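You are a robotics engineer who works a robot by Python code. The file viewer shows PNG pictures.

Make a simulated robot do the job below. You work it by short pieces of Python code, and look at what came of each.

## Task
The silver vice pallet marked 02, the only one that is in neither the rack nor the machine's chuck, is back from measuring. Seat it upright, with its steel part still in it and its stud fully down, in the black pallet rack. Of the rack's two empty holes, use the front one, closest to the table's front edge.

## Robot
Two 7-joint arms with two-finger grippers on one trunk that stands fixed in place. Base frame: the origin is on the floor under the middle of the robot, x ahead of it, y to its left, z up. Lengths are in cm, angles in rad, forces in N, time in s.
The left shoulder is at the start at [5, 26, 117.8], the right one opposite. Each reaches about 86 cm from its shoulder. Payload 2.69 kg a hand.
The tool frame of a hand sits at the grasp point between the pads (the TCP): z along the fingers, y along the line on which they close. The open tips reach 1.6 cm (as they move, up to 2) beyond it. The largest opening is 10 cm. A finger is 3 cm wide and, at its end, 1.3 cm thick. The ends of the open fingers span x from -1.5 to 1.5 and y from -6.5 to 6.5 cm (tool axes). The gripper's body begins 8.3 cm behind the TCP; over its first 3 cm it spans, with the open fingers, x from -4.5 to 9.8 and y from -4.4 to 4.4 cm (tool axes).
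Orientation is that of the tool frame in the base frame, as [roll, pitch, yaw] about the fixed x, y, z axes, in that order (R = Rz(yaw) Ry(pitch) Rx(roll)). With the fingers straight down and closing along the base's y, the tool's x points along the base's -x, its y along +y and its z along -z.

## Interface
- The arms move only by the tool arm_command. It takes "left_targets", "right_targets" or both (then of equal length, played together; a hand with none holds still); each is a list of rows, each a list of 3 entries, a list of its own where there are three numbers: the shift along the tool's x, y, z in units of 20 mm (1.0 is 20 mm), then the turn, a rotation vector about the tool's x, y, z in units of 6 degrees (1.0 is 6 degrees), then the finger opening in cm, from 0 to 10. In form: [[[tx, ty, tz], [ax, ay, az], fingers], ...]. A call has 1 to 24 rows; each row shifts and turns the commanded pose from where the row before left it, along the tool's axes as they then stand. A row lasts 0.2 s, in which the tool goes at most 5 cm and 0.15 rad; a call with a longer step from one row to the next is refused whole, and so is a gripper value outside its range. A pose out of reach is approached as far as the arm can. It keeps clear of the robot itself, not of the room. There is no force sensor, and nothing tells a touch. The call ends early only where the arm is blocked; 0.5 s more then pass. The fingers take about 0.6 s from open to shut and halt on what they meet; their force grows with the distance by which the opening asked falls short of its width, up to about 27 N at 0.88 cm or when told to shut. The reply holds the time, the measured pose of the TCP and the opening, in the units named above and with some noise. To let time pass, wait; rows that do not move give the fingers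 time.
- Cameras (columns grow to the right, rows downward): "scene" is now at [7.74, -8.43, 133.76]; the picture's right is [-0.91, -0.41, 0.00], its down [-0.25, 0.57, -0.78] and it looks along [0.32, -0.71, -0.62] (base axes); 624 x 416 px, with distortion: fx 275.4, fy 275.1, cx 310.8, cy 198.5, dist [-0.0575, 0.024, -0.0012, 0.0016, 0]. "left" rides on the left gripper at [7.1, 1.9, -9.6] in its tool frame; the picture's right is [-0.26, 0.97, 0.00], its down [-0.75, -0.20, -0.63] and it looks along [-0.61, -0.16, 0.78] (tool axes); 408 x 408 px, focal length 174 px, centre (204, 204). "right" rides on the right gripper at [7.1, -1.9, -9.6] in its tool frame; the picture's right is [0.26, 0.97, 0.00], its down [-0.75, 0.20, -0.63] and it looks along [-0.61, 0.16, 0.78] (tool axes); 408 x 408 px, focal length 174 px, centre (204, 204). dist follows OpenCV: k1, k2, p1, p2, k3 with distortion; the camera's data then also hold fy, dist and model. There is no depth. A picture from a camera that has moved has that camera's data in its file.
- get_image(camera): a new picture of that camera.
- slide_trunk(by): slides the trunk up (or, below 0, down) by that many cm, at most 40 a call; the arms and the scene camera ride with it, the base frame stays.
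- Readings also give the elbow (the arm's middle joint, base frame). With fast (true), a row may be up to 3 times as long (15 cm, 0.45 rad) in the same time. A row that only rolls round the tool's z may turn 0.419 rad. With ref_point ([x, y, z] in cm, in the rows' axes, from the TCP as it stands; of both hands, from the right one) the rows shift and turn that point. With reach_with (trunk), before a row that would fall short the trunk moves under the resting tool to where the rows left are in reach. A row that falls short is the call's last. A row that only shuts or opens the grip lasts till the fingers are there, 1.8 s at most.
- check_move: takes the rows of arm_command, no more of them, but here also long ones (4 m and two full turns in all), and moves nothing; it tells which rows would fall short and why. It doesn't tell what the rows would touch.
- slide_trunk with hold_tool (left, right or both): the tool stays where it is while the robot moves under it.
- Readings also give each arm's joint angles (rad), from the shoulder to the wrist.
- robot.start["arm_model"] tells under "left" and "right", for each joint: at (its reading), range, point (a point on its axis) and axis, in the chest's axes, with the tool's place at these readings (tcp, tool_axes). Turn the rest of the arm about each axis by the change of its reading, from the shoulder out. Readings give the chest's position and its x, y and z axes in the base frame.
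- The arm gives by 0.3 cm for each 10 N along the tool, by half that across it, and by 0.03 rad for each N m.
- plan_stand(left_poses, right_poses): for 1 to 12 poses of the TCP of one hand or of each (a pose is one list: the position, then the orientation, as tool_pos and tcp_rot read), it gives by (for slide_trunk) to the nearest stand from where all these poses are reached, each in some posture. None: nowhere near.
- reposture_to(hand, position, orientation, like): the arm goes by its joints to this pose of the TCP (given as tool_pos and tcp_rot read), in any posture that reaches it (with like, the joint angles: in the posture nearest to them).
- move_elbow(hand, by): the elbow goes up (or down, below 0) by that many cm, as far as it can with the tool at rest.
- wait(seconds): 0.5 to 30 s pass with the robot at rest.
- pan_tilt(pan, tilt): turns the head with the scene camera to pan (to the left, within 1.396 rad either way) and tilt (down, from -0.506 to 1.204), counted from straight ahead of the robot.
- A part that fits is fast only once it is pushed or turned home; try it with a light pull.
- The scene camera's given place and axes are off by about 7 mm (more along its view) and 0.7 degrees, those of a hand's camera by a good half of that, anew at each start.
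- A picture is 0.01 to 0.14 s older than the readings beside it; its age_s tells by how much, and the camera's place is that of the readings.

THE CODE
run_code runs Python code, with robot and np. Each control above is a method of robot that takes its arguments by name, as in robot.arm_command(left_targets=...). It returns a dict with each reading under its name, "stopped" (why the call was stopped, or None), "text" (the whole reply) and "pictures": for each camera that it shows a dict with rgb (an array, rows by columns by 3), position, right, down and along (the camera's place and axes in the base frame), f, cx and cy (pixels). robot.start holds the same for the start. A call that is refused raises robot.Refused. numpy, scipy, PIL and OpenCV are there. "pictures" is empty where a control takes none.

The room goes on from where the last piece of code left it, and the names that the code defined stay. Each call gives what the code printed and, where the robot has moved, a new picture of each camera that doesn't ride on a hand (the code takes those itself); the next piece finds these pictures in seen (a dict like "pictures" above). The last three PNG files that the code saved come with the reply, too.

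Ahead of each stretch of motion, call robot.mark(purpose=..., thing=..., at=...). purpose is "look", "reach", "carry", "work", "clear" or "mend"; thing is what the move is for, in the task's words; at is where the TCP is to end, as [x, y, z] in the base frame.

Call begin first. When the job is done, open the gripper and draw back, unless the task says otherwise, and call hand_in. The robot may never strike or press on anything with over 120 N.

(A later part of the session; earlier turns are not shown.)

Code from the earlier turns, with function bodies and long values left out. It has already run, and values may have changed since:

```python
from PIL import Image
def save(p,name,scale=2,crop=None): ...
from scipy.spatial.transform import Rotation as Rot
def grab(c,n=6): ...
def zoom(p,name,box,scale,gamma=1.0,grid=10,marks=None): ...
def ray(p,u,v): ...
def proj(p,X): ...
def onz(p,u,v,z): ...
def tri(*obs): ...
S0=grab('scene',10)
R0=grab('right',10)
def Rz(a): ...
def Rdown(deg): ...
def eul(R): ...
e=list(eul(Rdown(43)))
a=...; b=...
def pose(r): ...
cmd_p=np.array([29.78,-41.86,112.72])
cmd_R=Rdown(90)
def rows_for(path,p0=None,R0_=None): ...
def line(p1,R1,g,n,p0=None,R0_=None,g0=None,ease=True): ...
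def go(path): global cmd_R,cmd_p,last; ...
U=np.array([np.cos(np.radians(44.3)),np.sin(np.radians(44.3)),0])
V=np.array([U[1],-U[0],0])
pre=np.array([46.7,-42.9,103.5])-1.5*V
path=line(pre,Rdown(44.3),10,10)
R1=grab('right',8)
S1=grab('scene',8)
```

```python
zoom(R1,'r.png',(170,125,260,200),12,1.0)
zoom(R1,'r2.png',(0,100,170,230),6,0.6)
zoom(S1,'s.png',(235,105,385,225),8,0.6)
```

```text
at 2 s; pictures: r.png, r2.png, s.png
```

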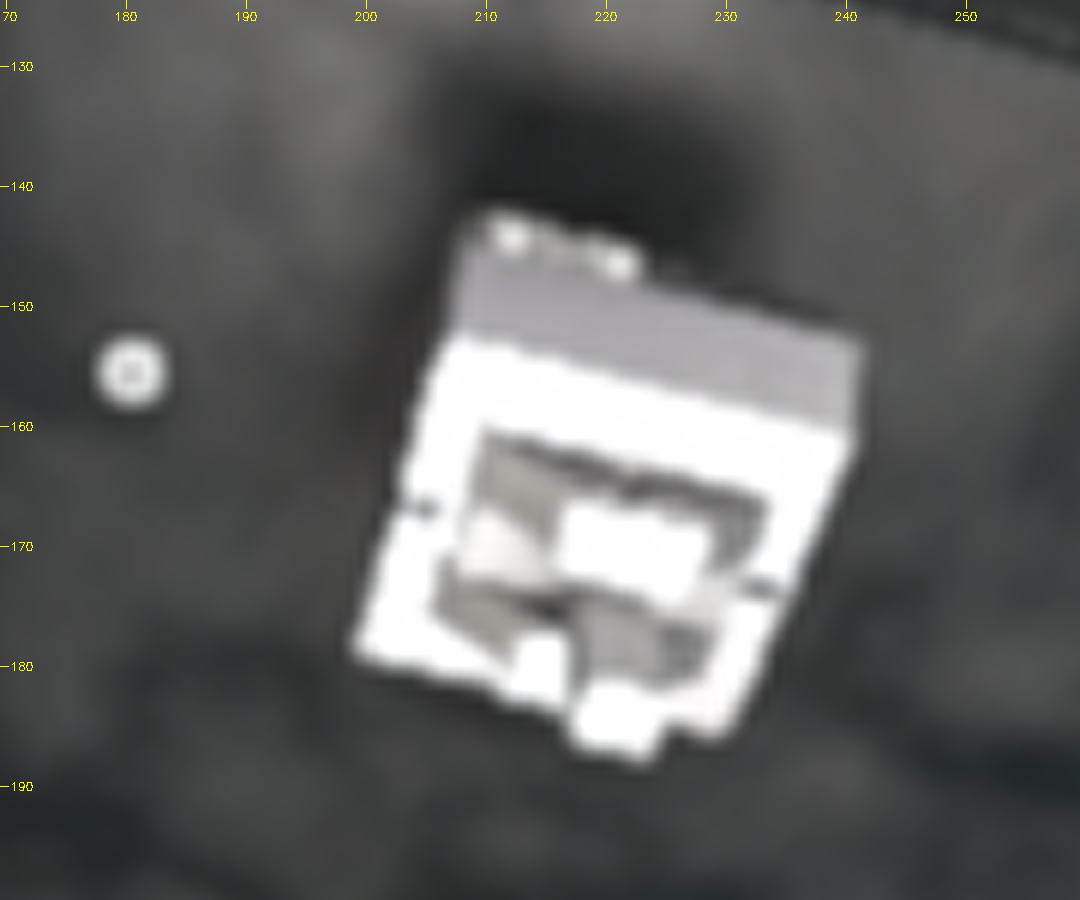

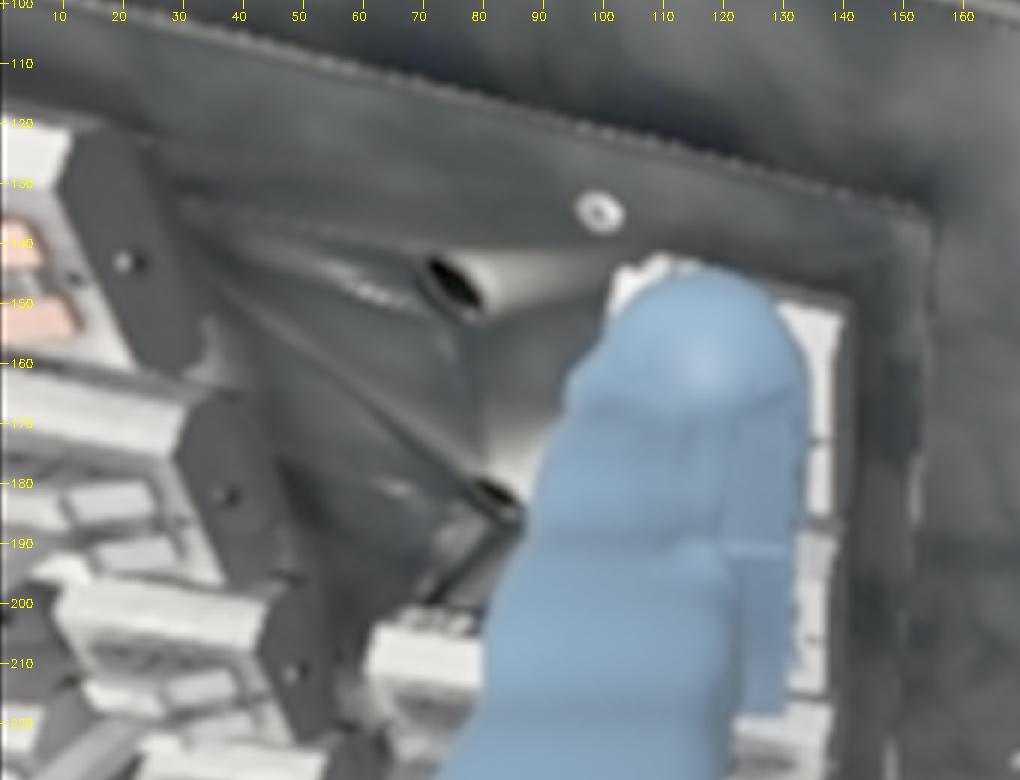

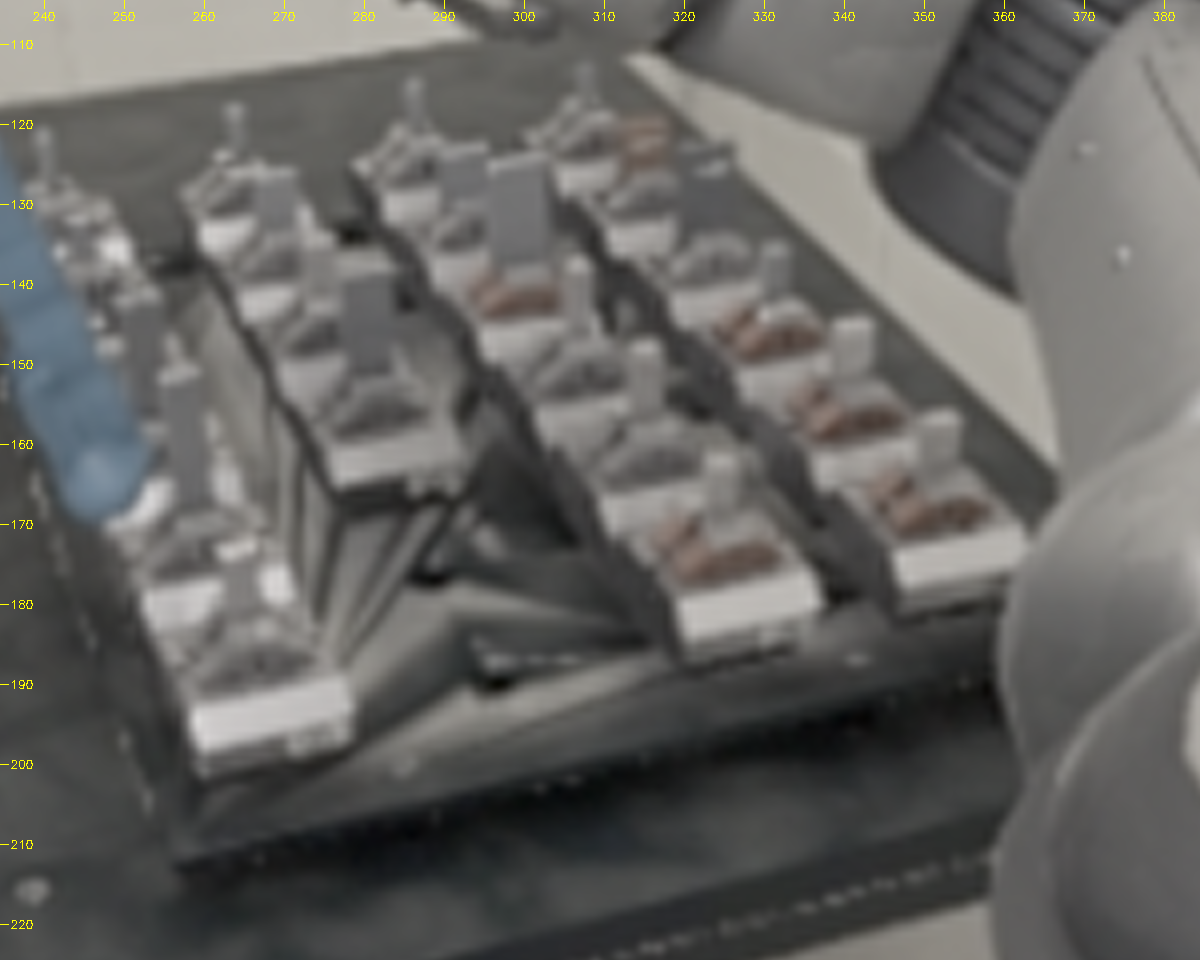

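```python
from scipy.optimize import least_squares
def blob(p,u,v,r=4,sign=1):
    g=p['rgb'].mean(2)*sign
    for _ in range(3):
        x0,y0=int(round(u)),int(round(v)); w=g[y0-r:y0+r+1,x0-r:x0+r+1]
        bg=np.median(np.r_[w[0],w[-1],w[:,0],w[:,-1]]); w=np.clip(w-bg-0.25*(w.max()-bg),0,None)
        yy,xx=np.mgrid[y0-r:y0+r+1,x0-r:x0+r+1]; u,v=(w*xx).sum()/w.sum(),(w*yy).sum()/w.sum()
    return round(float(u),2),round(float(v),2)
views={'S0':(S0,'s'),'S1':(S1,'s'),'R0':(R0,'r'),'R1':(R1,'r')}
obs={
'tscrew':{'S0':blob(S0,238.8,216.8,3),'S1':blob(S1,238.8,215.8,3),'R0':blob(R0,161.5,172.8,5),'R1':blob(R1,180.5,155.5,5)},
'rscrew':{'S0':blob(S0,285.3,201.8,2),'R0':blob(R0,121.8,124.4,5),'R1':blob(R1,99.5,134.8,6)},
'bR':{'S0':blob(S0,191.3,178.7,3),'R0':blob(R0,143,234.5,3),'R1':blob(R1,214,236.3,3)},
'bL':{'S0':blob(S0,158.9,185.1,3),'R0':blob(R0,162.5,251.3,3),'R1':blob(R1,251.7,243,3)},
'bLB':{'S0':blob(S0,160,169.3,3),'R0':blob(R0,141,259.5,3),'R1':blob(R1,237.3,264,3)},
't2':{'S0':blob(S0,225.8,178.8,3),'R1':blob(R1,170.5,226.5,3)},
't3':{'S0':blob(S0,222.4,168.2,3),'R1':blob(R1,167.5,243.5,3)},
'hole1':{'R0':(91.8,111.5),'R1':(75.5,146.8)},
'hole2':{'R0':(68,131.5),'R1':(82.3,182)},
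'pFLt':{'S0':(199.3,217.6),'R0':(195,207.5),'R1':(240.5,161)},
'pFRt':{'S0':(221.7,212.3),'R0':(182.5,191.3),'R1':(207,152.2)},
'pFLl':{'S0':(201,224),'R0':(198.5,203),'R1':(241.5,153)},
'pFRl':{'S0':(223.5,218.5),'R0':(188.3,185.8),'R1':(208,143.7)},
'pBR':{'S0':(219.3,201.7),'R0':(165.3,200),'R1':(199,179)},
'pBL':{'S0':(198,206.3),'R1':(230,186.3)},
'ptop':{'S0':(206,196.5),'R0':(179,215.5),'R1':(221,184.3)},
}
def corr(p,c):
    B=np.stack([p['right'],p['down'],p['along']],1); u_,s_,vt=np.linalg.svd(B); B=u_@vt
    q=dict(p); q['position']=p['position']+B@c[:3]; B2=B@Rot.from_rotvec(c[3:6]).as_matrix()
    q['right'],q['down'],q['along']=B2.T; return q
def ba(verbose=True,extra=None):
    global C,X,PV
    names=list(obs); vn=list(views)
    x0=np.r_[np.zeros(12+6*len(vn)),np.concatenate([tri(*[(views[v][0],*uv) for v,uv in obs[n].items()])[0] for n in names])]
    def unpack(x):
        C={'s':x[:6],'r':x[6:12]}
        PV={v:corr(views[v][0],C[views[v][1]]+x[12+6*i:18+6*i]) for i,v in enumerate(vn)}
        X={n:x[12+6*len(vn)+3*i:][:3] for i,n in enumerate(names)}
        return C,PV,X
    def f(x):
        C,PV,X=unpack(x); res=[x[:3]/0.5,x[3:6]/0.009,x[6:9]/0.3,x[9:12]/0.005]
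        for i in range(len(vn)): res+= [x[12+6*i:15+6*i]/0.04,x[15+6*i:18+6*i]/0.0012]
        for n in names:
            s=0.7 if n[0] in 'phn' else 0.3
            for v,uv in obs[n].items(): res.append((proj(PV[v],X[n])[0]-uv)/s)
        if extra: res.append(extra(X,PV))
        return np.concatenate(res)
    s=least_squares(f,x0,loss='soft_l1'); C,PV,X=unpack(s.x)
    cov=np.linalg.inv(s.jac.T@s.jac); sd=np.sqrt(np.diag(cov))
    if verbose:
        print('C',{k:v.round(4) for k,v in C.items()},'sd',sd[6:12].round(4))
        for i,n in enumerate(names): print(n,X[n].round(2),'uv',round(X[n]@U,2),round(X[n]@V,2),'sd',sd[12+6*len(vn)+3*i:][:3].round(2),{v:(proj(PV[v],X[n])[0]-uv).round(1).tolist() for v,uv in obs[n].items()})
ba()
```

```text
C {'s': array([ 0.0991,  0.0904,  0.0831, -0.0026,  0.0109,  0.0055]), 'r': array([ 0.1796,  0.1835,  0.0716, -0.0017,  0.0018, -0.0032])} sd [0.1928 0.2527 0.2508 0.0044 0.0042 0.0053]
tscrew [ 44.12 -48.03  86.93] uv -1.97 65.19 sd [0.17 0.15 0.52] {'S0': [0.1, -0.2], 'S1': [0.0, -0.0], 'R0': [-0.0, -0.2], 'R1': [0.4, 0.0]}
rscrew [ 34.64 -55.37  89.97] uv -13.88 63.82 sd [0.13 0.14 0.46] {'S0': [-0.3, 0.4], 'R0': [0.1, -0.1], 'R1': [-0.3, 0.2]}
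bR [ 59.06 -49.8   93.33] uv 7.49 76.89 sd [0.35 0.22 0.52] {'S0': [-0.1, -0.2], 'R0': [-0.2, 0.1], 'R1': [0.1, -0.5]}
bL [ 64.73 -44.22  93.37] uv 15.44 76.85 sd [0.41 0.22 0.52] {'S0': [-0.2, -0.1], 'R0': [0.0, 0.1], 'R1': [-0.2, -0.2]}
bLB [ 66.71 -49.08  96.41] uv 13.47 81.71 sd [0.57 0.36 0.55] {'S0': [-0.1, 0.7], 'R0': [0.6, -0.0], 'R1': [-1.2, 2.8]}
t2 [ 57.33 -60.35  87.07] uv -1.12 83.23 sd [0.61 0.57 0.87] {'S0': [0.1, -0.0], 'R1': [0.1, 0.0]}
t3 [ 62.47 -65.29  86.67] uv -0.89 90.36 sd [1.06 1.04 1.21] {'S0': [0.2, -0.0], 'R1': [0.1, 0.0]}
hole1 [ 33.94 -60.32  89.65] uv -17.83 66.87 sd [0.15 0.22 0.51] {'R0': [0.1, -0.1], 'R1': [-0.0, 0.1]}
hole2 [ 38.48 -64.79  89.83] uv -17.71 73.24 sd [0.19 0.29 0.53] {'R0': [-0.1, 0.1], 'R1': [0.0, -0.1]}
pFLt [ 47.29 -39.18  92.93] uv 6.48 61.07 sd [0.24 0.19 0.51] {'S0': [0.1, 0.1], 'R0': [0.1, 0.0], 'R1': [-0.0, 0.1]}
pFRt [ 43.78 -42.64  92.9 ] uv 1.55 61.09 sd [0.21 0.18 0.51] {'S0': [0.4, 0.1], 'R0': [0.1, 0.1], 'R1': [0.0, 0.1]}
pFLl [ 46.79 -38.61  91.73] uv 6.53 60.31 sd [0.24 0.19 0.52] {'S0': [-0.2, -0.1], 'R0': [-0.2, -0.0], 'R1': [-0.0, -0.1]}
pFRl [ 43.15 -42.06  91.75] uv 1.51 60.23 sd [0.23 0.2  0.54] {'S0': [0.3, 0.1], 'R0': [-1.8, 0.7], 'R1': [0.3, -0.4]}
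pBR [ 47.01 -45.83  92.65] uv 1.64 65.63 sd [0.27 0.2  0.56] {'S0': [0.3, -0.3], 'R0': [-0.0, -0.5], 'R1': [0.5, 0.1]}
pBL [ 50.57 -42.34  92.63] uv 6.63 65.62 sd [0.35 0.23 0.59] {'S0': [-0.2, -0.0], 'R1': [-0.1, -0.1]}
ptop [ 47.13 -42.47  96.57] uv 4.07 63.31 sd [0.27 0.19 0.5 ] {'S0': [-0.1, -0.2], 'R0': [-0.4, -0.1], 'R1': [0.2, -0.2]}
at 2 s; pictures: none, as the robot has not moved
```

```python
del obs['bLB']
def W(u,v,z): return u*U+v*V+np.array([0,0,z])
def uvz(p): return np.array([p@U,p@V,p[2]]).round(2)
print(uvz(pose(last)[0]),uvz(cmd_p))
r=go(line(W(4.1,63.2,98.8),Rdown(44.3),8.0,5,g0=10))
R2=grab('right',8);S2=grab('scene',8)
print(uvz(pose(r)[0]))
save(R2,'r.png',2.5)
zoom(R2,'r2.png',(170,130,290,250),9,1.0)
zoom(S2,'s.png',(160,140,260,250),9,0.8)
```

```text
[  0.37  59.06 106.51] [  0.51  58.9  106.5 ]
stopped None t 3.5 pos [ 47.15 -42.49  98.7 ] err [ 0.08 -0.12 -0.1 ] roterr [-0.0004  0.0061  0.003 ] open 8.02 q [1.114, 1.154, -0.935, 1.726, -1.717, 1.81, -1.848] elbow [18.99, -55.42, 111.74] chest [-0.03, -0.01, 117.65]
[ 4.07 63.34 98.7 ]
at 4 s; pictures: scene, r.png, r2.png, s.png
```

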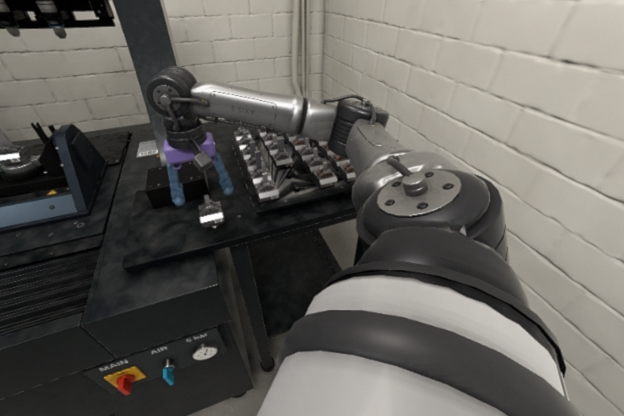

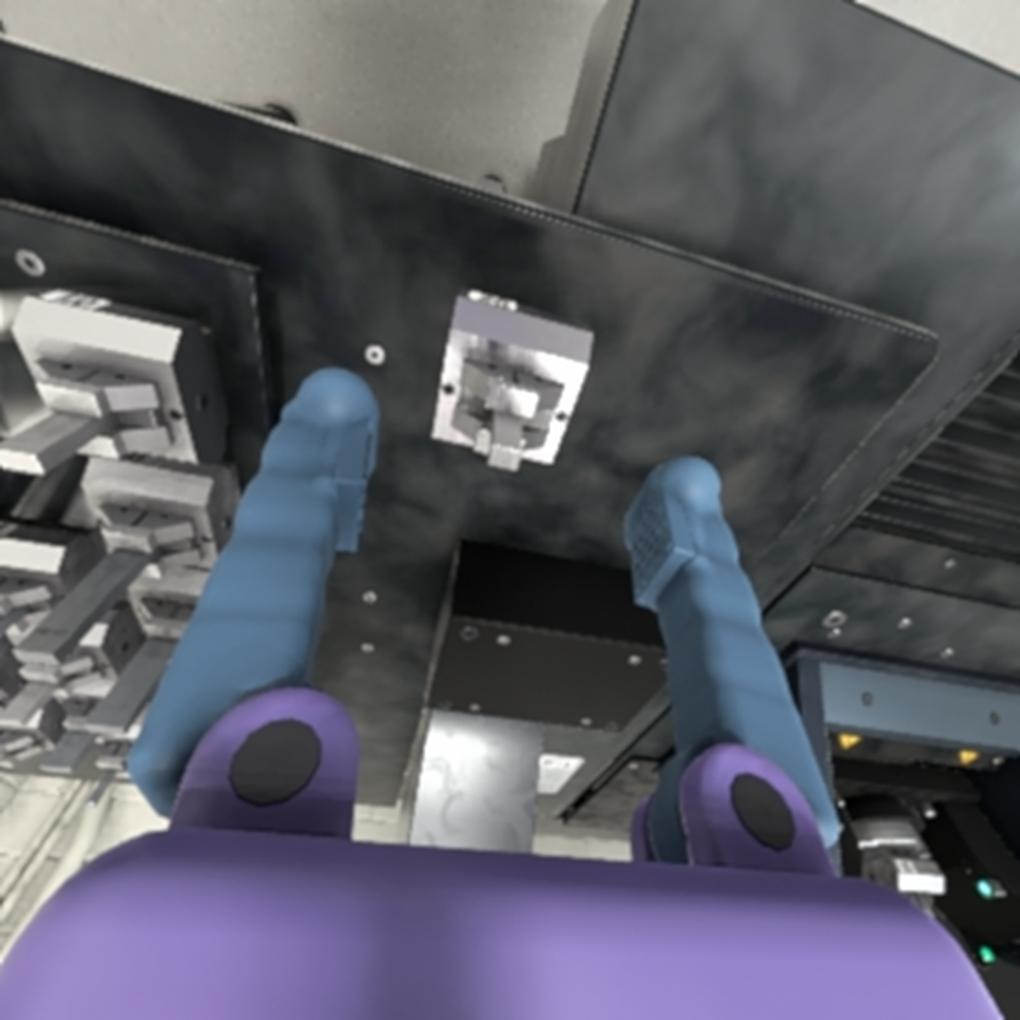

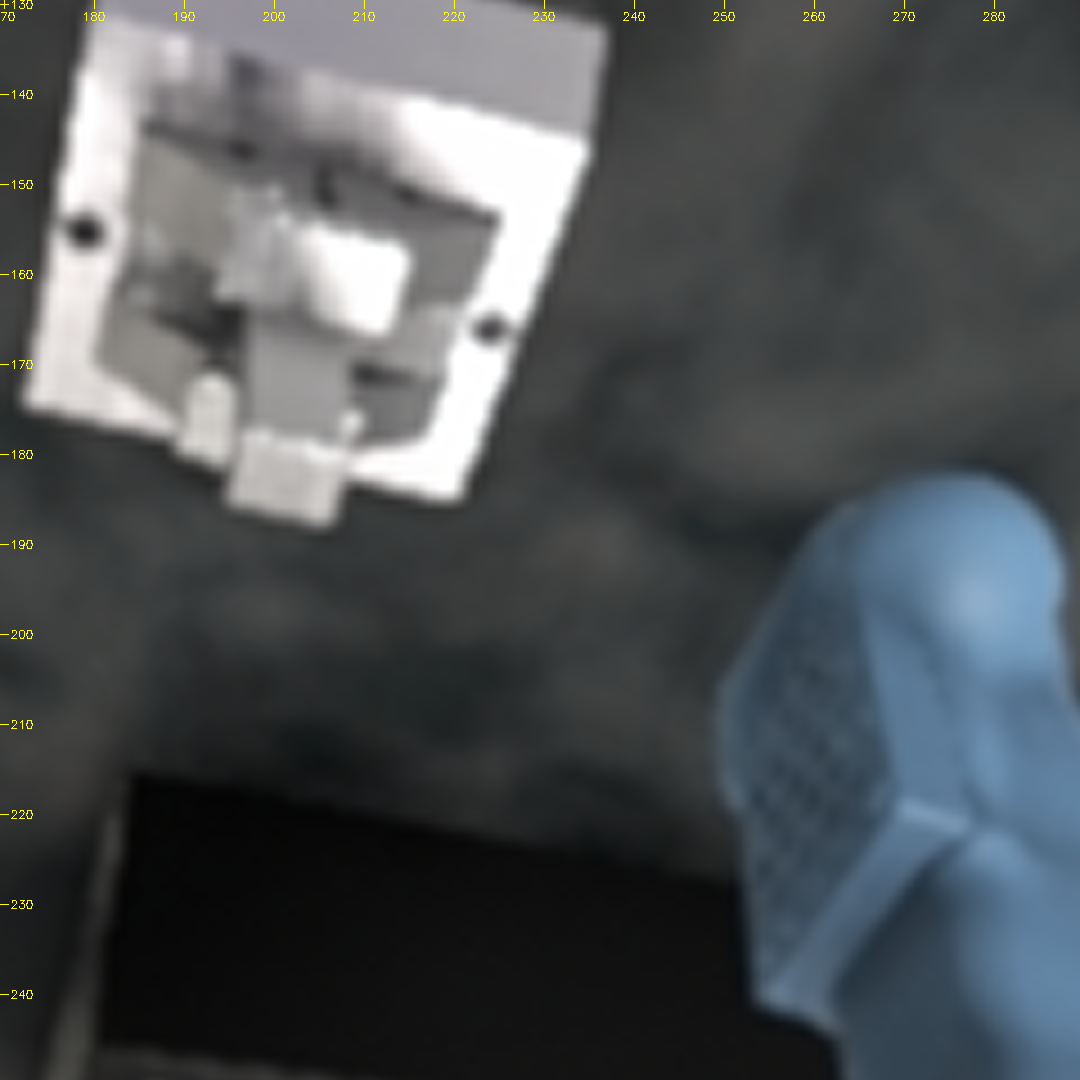

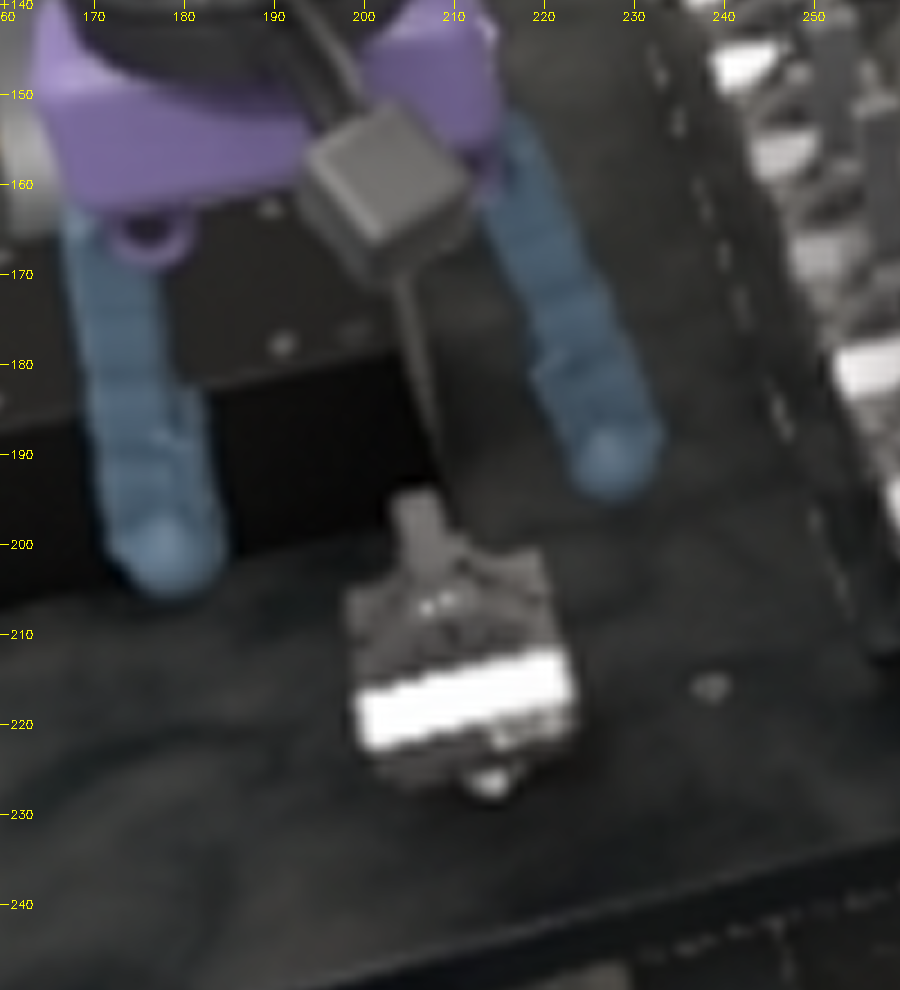

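```python
zoom(R2,'r.png',(135,105,245,195),10,1.0)
zoom(R2,'r2.png',(0,70,120,200),8,0.5)
zoom(S2,'s.png',(190,190,240,240),18,0.5)
```

```text
at 4 s; pictures: r.png, r2.png, s.png
```

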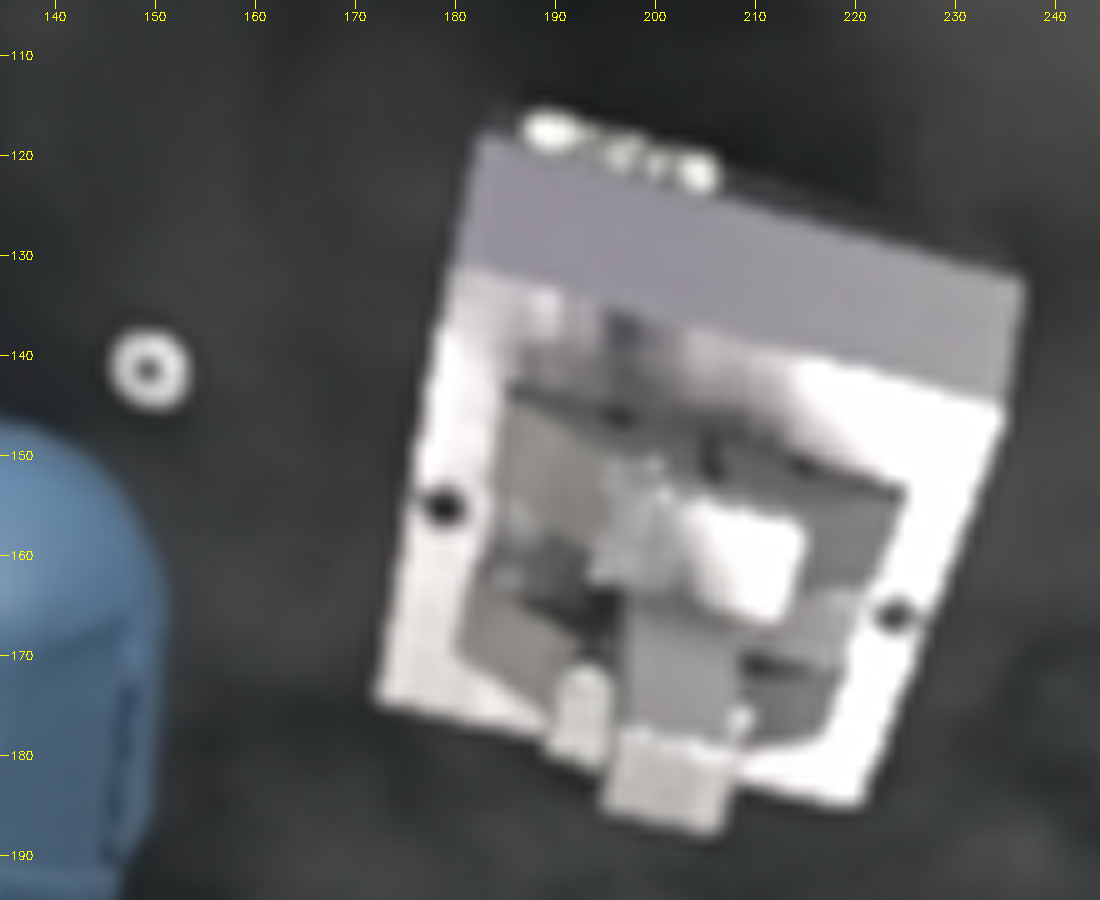

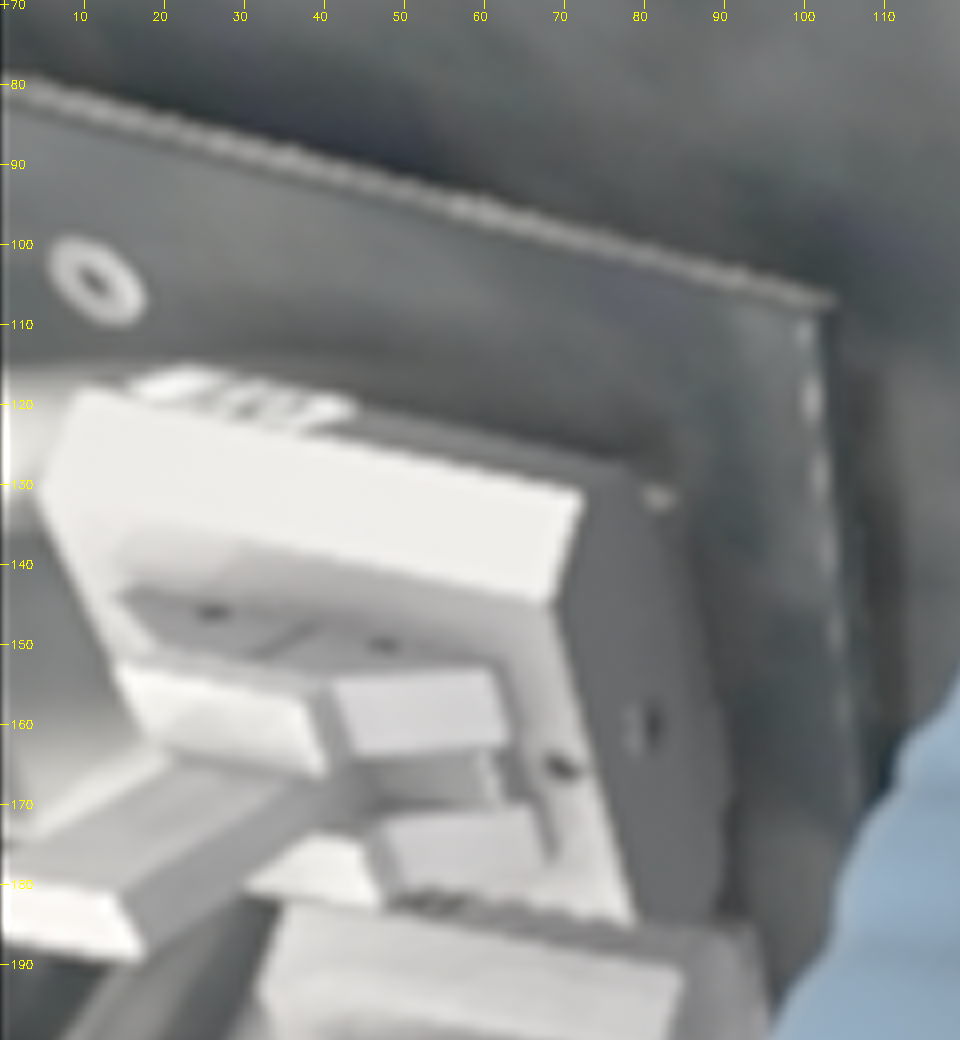

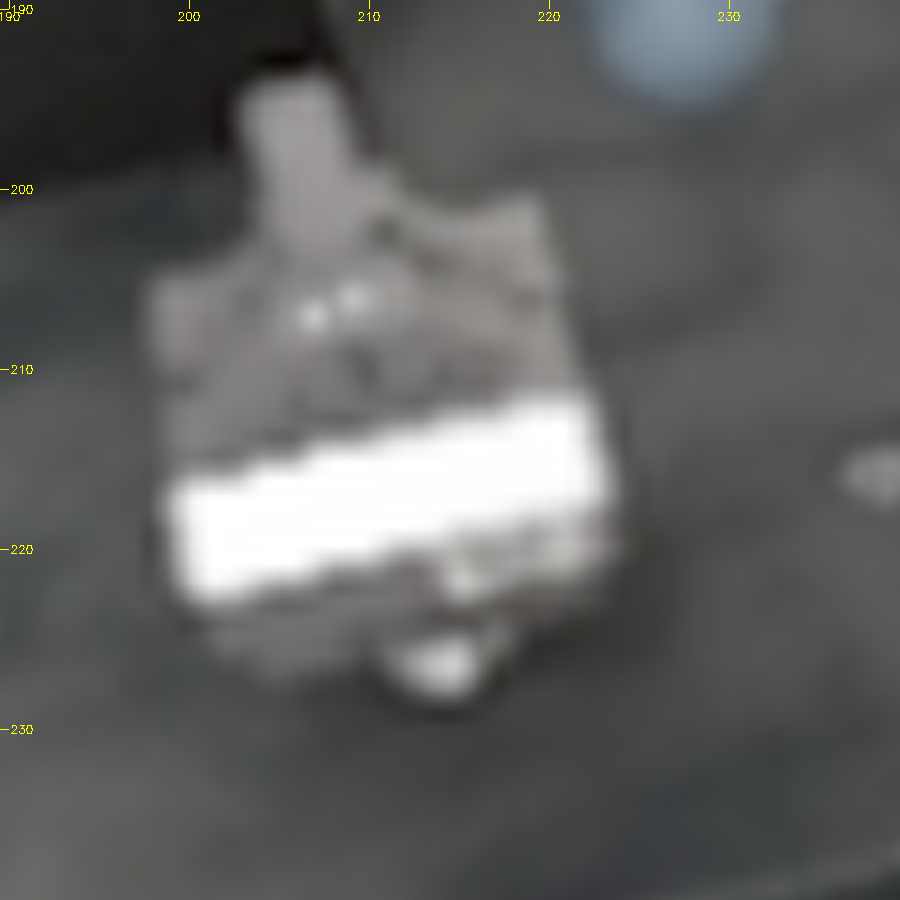

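```python
def two(pa,pb,name,box,scale,gamma=1.0):
    zoom(pa,'a.png',box,scale,gamma);zoom(pb,'b.png',box,scale,gamma)
    a=np.array(Image.open('a.png'));b=np.array(Image.open('b.png'));Image.fromarray(np.hstack([a,b])).save(name)
two(R1,R2,'f1.png',(100,140,160,230),10)
two(R1,R2,'f2.png',(245,175,305,255),10)
import os; os.remove('a.png'); os.remove('b.png')
```

```text
at 4 s; pictures: f1.png, f2.png
```

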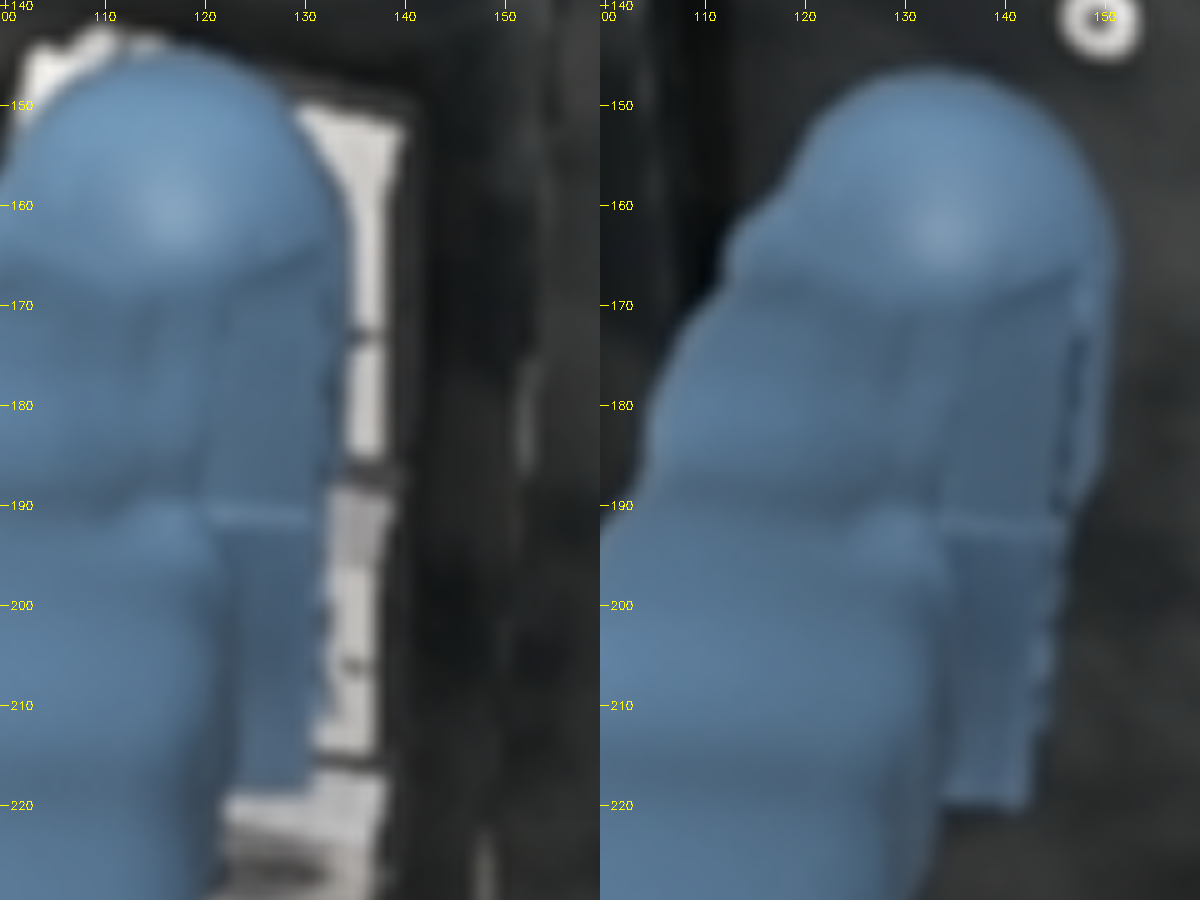

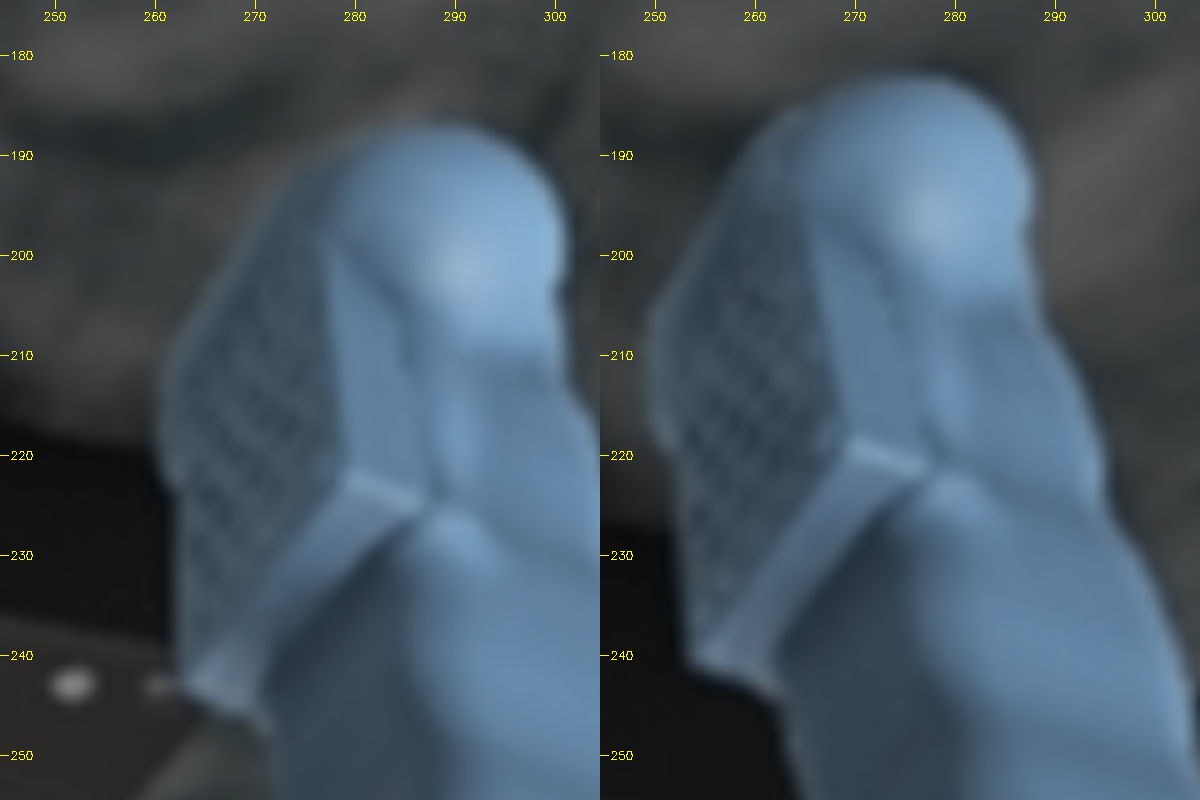

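```python
views['R2']=(R2,'r');views['S2']=(S2,'s')
obs['tscrew']['R2']=(149.4,141.4);obs['rscrew']['R2']=(11.5,104.6)
obs['bR']['R2']=blob(R2,201,255.5,4);obs['bL']['R2']=blob(R2,253.3,263.5,4)
obs['t2']['R2']=blob(R2,147.3,238.5,4);obs['t3']['R2']=blob(R2,146.5,258.7,4)
obs['pFLt']['R2']=(235.1,145.2);obs['pFRt']['R2']=(179.6,131);obs['pFLl']['R2']=(237.2,132.3);obs['pFRl']['R2']=(182.3,117.6)
obs['pBR']['R2']=(172,175);obs['pBL']['R2']=(220.7,185.4);obs['ptop']['R2']=(201.7,182.8)
obs['pdR']={'R1':(205,166.8),'R2':blob(R2,179,155.2,3,-1),'R0':(175,196.3)}
obs['pdL']={'R1':(233,173.5),'R2':blob(R2,224,166,3,-1)}
# neighbour in column 1 (n1) and column 3 (n3)
obs['n1FLl']={'R1':(140,151.8),'R2':(72.5,131.2),'R0':(143,159.5),'S2':(259.3,198.6)}
obs['n1dL']={'R1':(136,173),'R2':(69.8,165.4)}
obs['n1FLt']={'R2':(68.8,145),'S2':(258,192.5)}
obs['n1FRl']={'R2':(9.5,117.8),'S2':(278.7,194.2)}
obs['n1BL']={'R1':(137.5,185.3),'R2':(79,184.5)}
obs['n3FLt']={'R0':(61,65),'R1':(9.3,131),'S2':(319,179.3)}
obs['n3dL']={'R0':(42,76),'R1':(11.7,145.7)}
obs['n3BL']={'R0':(37.5,88.5),'R1':(22,160.5)}
obs['nrcorner']={'R0':(157,156.3),'R1':(154.5,136),'R2':(103,107),'S0':(256.5,213.5)}
del obs['pFRl']['R0']
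ba()
# pads in tool frame, using corrected camera
def toolcam(c):
    B=np.array([[0.2576,0.9663,0],[-0.75,0.2,-0.6304],[-0.6092,0.162,0.7763]])
    return corr({'position':np.array([7.1,-1.9,-9.6]),'right':B[0],'down':B[1],'along':B[2],'f':174.5,'cx':204.,'cy':204.},c)
p,R=pose(last); print('cam in tool',R.T@(R2['position']-p),R.T@R2['right'],R.T@R2['down'],R.T@R2['along'])
for c in (np.zeros(6),C['r']):
  T=toolcam(c)
  for nm,uv,y in [('Ln10',(131,191),-5),('Lf10',(130.7,219),-5),('Rn10',(279.3,222),5),('Rf10',(262.7,243.5),5),('Ln8',(145.7,192.4),-4),('Lf8',(142.3,220.3),-4),('Rn8',(269.2,219),4),('Rf8',(253.3,240.7),4)]:
    o,d=ray(T,*uv); print(nm,(o+d*(y-o[1])/d[1]).round(2),end='; ')
  print()
```

```text
C {'s': array([ 2.166e-01, -9.490e-02,  5.815e-01, -1.000e-04,  7.800e-03,
        9.900e-03]), 'r': array([ 0.0505,  0.1908,  0.0557, -0.0067,  0.0018, -0.0022])} sd [0.1593 0.2351 0.2552 0.0044 0.0036 0.0048]
tscrew [ 43.97 -48.03  87.66] uv -2.07 65.08 sd [0.13 0.14 0.38] {'S0': [0.1, -0.4], 'S1': [0.0, -0.1], 'R0': [-0.0, -0.1], 'R1': [0.0, -0.0], 'R2': [0.3, -0.0]}
rscrew [ 34.7  -55.33  90.37] uv -13.8 63.83 sd [0.11 0.12 0.34] {'S0': [-0.4, 0.7], 'R0': [0.1, -0.0], 'R1': [-0.4, 0.2], 'R2': [0.0, -0.0]}
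bR [ 58.69 -49.77  93.98] uv 7.25 76.61 sd [0.25 0.19 0.39] {'S0': [-0.1, -0.1], 'R0': [-0.1, 0.2], 'R1': [0.0, -0.1], 'R2': [-0.0, -0.1]}
bL [ 64.28 -44.24  94.  ] uv 15.1 76.56 sd [0.33 0.2  0.41] {'S0': [-0.1, 0.2], 'R0': [0.3, 0.1], 'R1': [0.0, -0.1], 'R2': [-0.3, 0.1]}
t2 [ 57.03 -60.13  87.77] uv -1.18 82.87 sd [0.34 0.38 0.53] {'S0': [-0.0, 0.1], 'R1': [0.1, 0.1], 'R2': [-0.1, -0.0]}
t3 [ 61.75 -64.67  87.75] uv -0.97 89.42 sd [0.46 0.51 0.58] {'S0': [0.1, -0.0], 'R1': [0.1, 0.1], 'R2': [-0.0, -0.0]}
hole1 [ 34.02 -60.23  90.01] uv -17.72 66.87 sd [0.14 0.21 0.44] {'R0': [0.1, -0.1], 'R1': [-0.0, 0.1]}
hole2 [ 38.5  -64.65  90.22] uv -17.6 73.16 sd [0.17 0.27 0.46] {'R0': [-0.1, 0.1], 'R1': [0.0, -0.1]}
pFLt [ 47.1  -39.32  93.5 ] uv 6.24 61.04 sd [0.19 0.16 0.41] {'S0': [0.2, 0.0], 'R0': [0.2, -0.0], 'R1': [-0.1, 0.1], 'R2': [0.1, 0.0]}
pFRt [ 43.73 -42.76  93.36] uv 1.44 61.15 sd [0.15 0.16 0.4 ] {'S0': [0.3, 0.2], 'R0': [-0.0, 0.2], 'R1': [-0.1, 0.6], 'R2': [0.1, -0.2]}
pFLl [ 46.62 -38.74  92.32] uv 6.3 60.28 sd [0.18 0.16 0.41] {'S0': [-0.2, -0.1], 'R0': [-0.1, -0.1], 'R1': [0.1, -0.2], 'R2': [-0.1, 0.1]}
pFRl [ 43.18 -42.25  92.17] uv 1.4 60.4 sd [0.15 0.17 0.42] {'S0': [0.2, 0.1], 'R1': [0.0, 0.4], 'R2': [0.0, -0.2]}
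pBR [ 46.77 -45.84  93.28] uv 1.45 65.47 sd [0.18 0.19 0.44] {'S0': [0.4, -0.4], 'R0': [0.1, -0.5], 'R1': [0.2, 0.1], 'R2': [0.1, 0.1]}
pBL [ 50.23 -42.32  93.33] uv 6.39 65.37 sd [0.28 0.19 0.5 ] {'S0': [-0.1, 0.0], 'R1': [0.2, -0.4], 'R2': [-0.2, 0.2]}
ptop [ 46.96 -42.55  97.06] uv 3.89 63.25 sd [0.2  0.17 0.41] {'S0': [-0.2, -0.1], 'R0': [-0.3, -0.0], 'R1': [0.2, 0.0], 'R2': [-0.1, -0.1]}
pdR [ 45.41 -44.06  93.34] uv 1.73 63.25 sd [0.18 0.17 0.46] {'R1': [-0.1, -0.0], 'R2': [0.1, -0.1], 'R0': [-0.2, 0.2]}
pdL [ 53.71 -42.12  84.17] uv 9.02 67.66 sd [2.3  0.59 4.23] {'R1': [0.2, -0.2], 'R2': [-0.1, 0.2]}
n1FLl [ 39.18 -51.    92.51] uv -7.58 63.87 sd [0.12 0.16 0.36] {'R1': [-0.2, 0.2], 'R2': [0.2, -0.2], 'R0': [0.0, -0.0], 'S2': [0.0, -0.4]}
n1dL [ 41.05 -53.05  93.73] uv -7.67 66.64 sd [0.12 0.3  0.44] {'R1': [-0.0, 0.1], 'R2': [0.0, -0.1]}
n1FLt [ 39.84 -51.62  93.48] uv -7.54 64.77 sd [0.12 0.29 0.44] {'R2': [-0.1, 0.1], 'S2': [-0.2, 0.3]}
n1FRl [ 35.85 -54.59  92.46] uv -12.47 64.1 sd [0.14 0.29 0.42] {'R2': [0.1, -0.1], 'S2': [0.2, -1.0]}
n1BL [ 42.84 -54.66  93.28] uv -7.51 69.04 sd [0.14 0.35 0.47] {'R1': [0.0, -0.1], 'R2': [-0.0, 0.1]}
n3FLt [ 28.53 -62.43  93.3 ] uv -23.19 64.61 sd [0.23 0.66 0.48] {'R0': [-5.3, 2.3], 'R1': [0.0, -2.6], 'S2': [-0.0, 0.8]}
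n3dL [ 29.9  -64.12  93.74] uv -23.38 66.78 sd [0.13 0.18 0.38] {'R0': [0.1, -0.1], 'R1': [-0.0, 0.1]}
n3BL [ 31.65 -65.2   93.69] uv -22.89 68.77 sd [0.13 0.2  0.38] {'R0': [-0.1, 0.1], 'R1': [0.0, -0.1]}
nrcorner [ 38.99 -48.71  89.84] uv -6.12 62.09 sd [0.13 0.2  0.41] {'R0': [1.7, -0.9], 'R1': [1.1, 0.1], 'R2': [-0.5, 0.5], 'S0': [0.1, 0.1]}
cam in tool [ 7.14845446 -1.94750484 -9.48263801] [ 0.25687377  0.96648467 -0.00251123] [-0.75051143  0.19771493 -0.63052176] [-0.60885782  0.16378712  0.77622676]
Ln10 [-0.88 -5.    0.33]; Lf10 [-3.6  -5.    0.28]; Rn10 [ 0.48  5.   -1.42]; Rf10 [-1.87  5.   -1.39]; Ln8 [-0.69 -4.    0.28]; Lf8 [-2.96 -4.   -0.23]; Rn8 [ 0.8   4.   -1.72]; Rf8 [-1.48  4.   -1.64]; 
Ln10 [-1.47 -5.    0.65]; Lf10 [-4.34 -5.    0.6 ]; Rn10 [ 0.41  5.   -1.7 ]; Rf10 [-1.89  5.   -1.7 ]; Ln8 [-1.44 -4.    0.8 ]; Lf8 [-3.89 -4.    0.27]; Rn8 [ 0.73  4.   -2.01]; Rf8 [-1.48  4.   -1.96];
at 4 s; pictures: none, as the robot has not moved
```

```python
del obs['n3FLt']['R0']; del obs['n3FLt']; del obs['nrcorner']; del obs['n3BL']
pads=[[(131,191),(130.7,219),(279.3,222),(262.7,243.5)],[(145.7,192.4),(142.3,220.3),(269.2,219),(253.3,240.7)]]
levels=[['pFLt','pFRt','pBR','pBL','pdR','pdL'],['pFLl','pFRl'],['tscrew','t2','t3'],['hole1','hole2'],['bR','bL'],['n1dL','n1FLt','n1BL','n3dL'],['n1FLl','n1FRl']]
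def ba2(verbose=True,extra=None,show=None):
    global C,X,PV,TC
    names=list(obs); vn=list(views); k0=12+6*len(vn)
    init=[X[n] if n in X and n!='pdL' else (tri(*[(views[v][0],*uv) for v,uv in obs[n].items()])[0] if n!='pdL' else W(6,63.2,93.3)) for n in names]
    x0=np.r_[np.zeros(k0),np.concatenate(init),1.1,np.tile([4.0,-2.0],len(pads))]
    k1=k0+3*len(names)
    def unpack(x):
        C={'s':x[:6],'r':x[6:12]}
        PV={v:corr(views[v][0],C[views[v][1]]+x[12+6*i:18+6*i]) for i,v in enumerate(vn)}
        X={n:x[k0+3*i:][:3] for i,n in enumerate(names)}
        return C,PV,X
    def f(x):
        C,PV,X=unpack(x); res=[x[:3]/0.5,x[3:6]/0.009,x[6:9]/0.3,x[9:12]/0.005]
        for i in range(len(vn)): res+= [x[12+6*i:15+6*i]/0.03,x[15+6*i:18+6*i]/0.001]
        for n in names:
            s=0.6 if n[0] in 'phn' else 0.3
            for v,uv in obs[n].items(): res.append((proj(PV[v],X[n])[0]-uv)/s)
        for l in levels:
            z=np.array([X[n][2] for n in l]); res.append((z-z.mean())/0.03)
        T=toolcam(C['r']); a=x[k1]
        for j,pd in enumerate(pads):
            b,z=x[k1+1+2*j:][:2]
            res.append(((proj(T,[[a,-b,z],[-a,-b,z],[a,b,z],[-a,b,z]])-np.array(pd))/0.8).ravel())
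        if extra: res.append(extra(X,PV))
        return np.concatenate(res)
    s=least_squares(f,x0,loss='soft_l1'); C,PV,X=unpack(s.x); TC=toolcam(C['r'])
    cov=np.linalg.inv(s.jac.T@s.jac); sd=np.sqrt(np.diag(cov))
    if verbose:
        print('C',{k:v.round(4) for k,v in C.items()},'sd',sd[6:12].round(4),'pads',s.x[k1:].round(2),'cost',s.cost)
        for i,n in enumerate(names):
            if show is None or n in show: print(n,uvz(X[n]),'sd',sd[k0+3*i:][:3].round(2),{v:(proj(PV[v],X[n])[0]-uv).round(1).tolist() for v,uv in obs[n].items()})
ba2()
```

```text
C {'s': array([ 2.694e-01, -2.769e-01,  8.134e-01,  3.000e-04,  7.200e-03,
        4.300e-03]), 'r': array([-0.1319,  0.1578,  0.0738, -0.0068,  0.0045, -0.0041])} sd [0.0491 0.227  0.2546 0.0037 0.0036 0.0033] pads [ 1.03  4.19 -2.44  3.54 -2.35] cost 23.446795087958336
tscrew [-2.18 65.07 87.78] sd [0.1  0.1  0.36] {'S0': [0.1, -0.3], 'S1': [0.1, -0.1], 'R0': [-0.0, -0.1], 'R1': [-0.0, -0.0], 'R2': [0.2, -0.0]}
rscrew [-13.86  63.89  90.42] sd [0.1  0.09 0.33] {'S0': [-0.4, 1.0], 'R0': [0.1, -0.0], 'R1': [-0.4, 0.2], 'R2': [0.0, -0.0]}
bR [ 7.15 76.58 94.  ] sd [0.2  0.15 0.37] {'S0': [-0.0, -0.2], 'R0': [-0.1, 0.2], 'R1': [-0.0, -0.1], 'R2': [0.0, -0.1]}
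bL [15.01 76.52 94.  ] sd [0.24 0.14 0.37] {'S0': [-0.2, 0.1], 'R0': [0.2, 0.1], 'R1': [-0.0, -0.1], 'R2': [-0.2, 0.1]}
t2 [-1.23 82.89 87.78] sd [0.15 0.18 0.36] {'S0': [0.0, 0.2], 'R1': [0.1, 0.1], 'R2': [-0.1, 0.0]}
t3 [-1.   89.4  87.78] sd [0.18 0.22 0.36] {'S0': [0.1, -0.0], 'R1': [0.1, 0.0], 'R2': [0.0, -0.0]}
hole1 [-17.72  66.87  90.16] sd [0.11 0.16 0.38] {'R0': [0.1, 0.1], 'R1': [-0.2, 0.1]}
hole2 [-17.65  73.27  90.16] sd [0.13 0.19 0.38] {'R0': [-0.2, -0.1], 'R1': [0.2, -0.1]}
pFLt [ 6.11 61.07 93.45] sd [0.13 0.09 0.35] {'S0': [0.2, 0.3], 'R0': [0.1, -0.3], 'R1': [-0.2, 0.1], 'R2': [0.2, 0.1]}
pFRt [ 1.3  61.15 93.45] sd [0.12 0.09 0.35] {'S0': [0.3, 0.2], 'R0': [0.0, 0.2], 'R1': [-0.1, 0.6], 'R2': [0.1, -0.2]}
pFLl [ 6.15 60.3  92.35] sd [0.14 0.09 0.37] {'S0': [-0.2, 0.0], 'R0': [-0.1, -0.2], 'R1': [-0.0, -0.2], 'R2': [0.0, 0.1]}
pFRl [ 1.26 60.38 92.34] sd [0.12 0.09 0.37] {'S0': [0.1, -0.1], 'R1': [0.1, 0.5], 'R2': [0.0, -0.2]}
pBR [ 1.32 65.4  93.45] sd [0.12 0.11 0.35] {'S0': [0.4, -0.5], 'R0': [0.3, -0.4], 'R1': [0.3, 0.1], 'R2': [0.0, 0.1]}
pBL [ 6.22 65.3  93.45] sd [0.15 0.1  0.35] {'S0': [-0.1, -0.1], 'R1': [0.2, -0.4], 'R2': [-0.1, 0.2]}
ptop [ 3.74 63.22 97.13] sd [0.17 0.1  0.38] {'S0': [-0.0, -0.1], 'R0': [-0.2, -0.1], 'R1': [0.2, -0.0], 'R2': [-0.0, -0.0]}
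pdR [ 1.59 63.22 93.45] sd [0.12 0.1  0.35] {'R1': [-0.1, -0.0], 'R2': [0.1, -0.1], 'R0': [-0.1, 0.2]}
pdL [ 6.21 63.28 93.45] sd [0.15 0.11 0.35] {'R1': [2.1, 1.2], 'R2': [-0.5, -0.4]}
n1FLl [-7.66 63.89 92.59] sd [0.1  0.11 0.34] {'R1': [-0.2, 0.3], 'R2': [0.2, -0.2], 'R0': [0.1, 0.0], 'S2': [0.2, -0.2]}
n1dL [-7.79 66.71 93.7 ] sd [0.1  0.14 0.34] {'R1': [-0.2, 0.0], 'R2': [0.1, -0.0]}
n1FLt [-7.51 64.69 93.7 ] sd [0.1  0.14 0.34] {'R2': [-0.2, 0.1], 'S2': [-0.4, 0.4]}
n1FRl [-12.47  64.12  92.59] sd [0.11 0.16 0.34] {'R2': [0.1, -0.1], 'S2': [0.1, -0.7]}
n1BL [-7.38 68.76 93.7 ] sd [0.1  0.16 0.34] {'R1': [0.7, -0.1], 'R2': [-0.3, 0.2]}
n3dL [-23.44  66.88  93.7 ] sd [0.11 0.14 0.34] {'R0': [0.0, -0.3], 'R1': [0.2, 0.1]}
at 4 s; pictures: none, as the robot has not moved
```

```python
print(W(3.76,63.24,92.7))
robot.mark(purpose="reach",thing="silver vice pallet 02",at=[46.85,-42.63,92.7])
r=go(line(W(3.78,63.12,92.78),Rdown(45.0),6.6,5,g0=8))
R3=grab('right',8);S3=grab('scene',8)
print(uvz(pose(r)[0]))
save(R3,'r.png',2.5)
zoom(R3,'r2.png',(130,130,290,290),7,1.0)
zoom(S3,'s.png',(170,160,250,240),12,0.7)
```

```text
[ 46.85878733 -42.63436701  92.7       ]
stopped None t 5.4 pos [ 46.9  -42.53  92.62] err [ 0.11  0.   -0.16] roterr [ 0.004   0.0003 -0.0042] open 6.62 q [0.998, 1.169, -0.976, 1.728, -1.77, 1.662, -1.869] elbow [17.58, -55.59, 110.42] chest [-0.03, -0.01, 117.65]
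[ 3.86 63.19 92.62]
at 5 s; pictures: scene, r.png, r2.png, s.png
```

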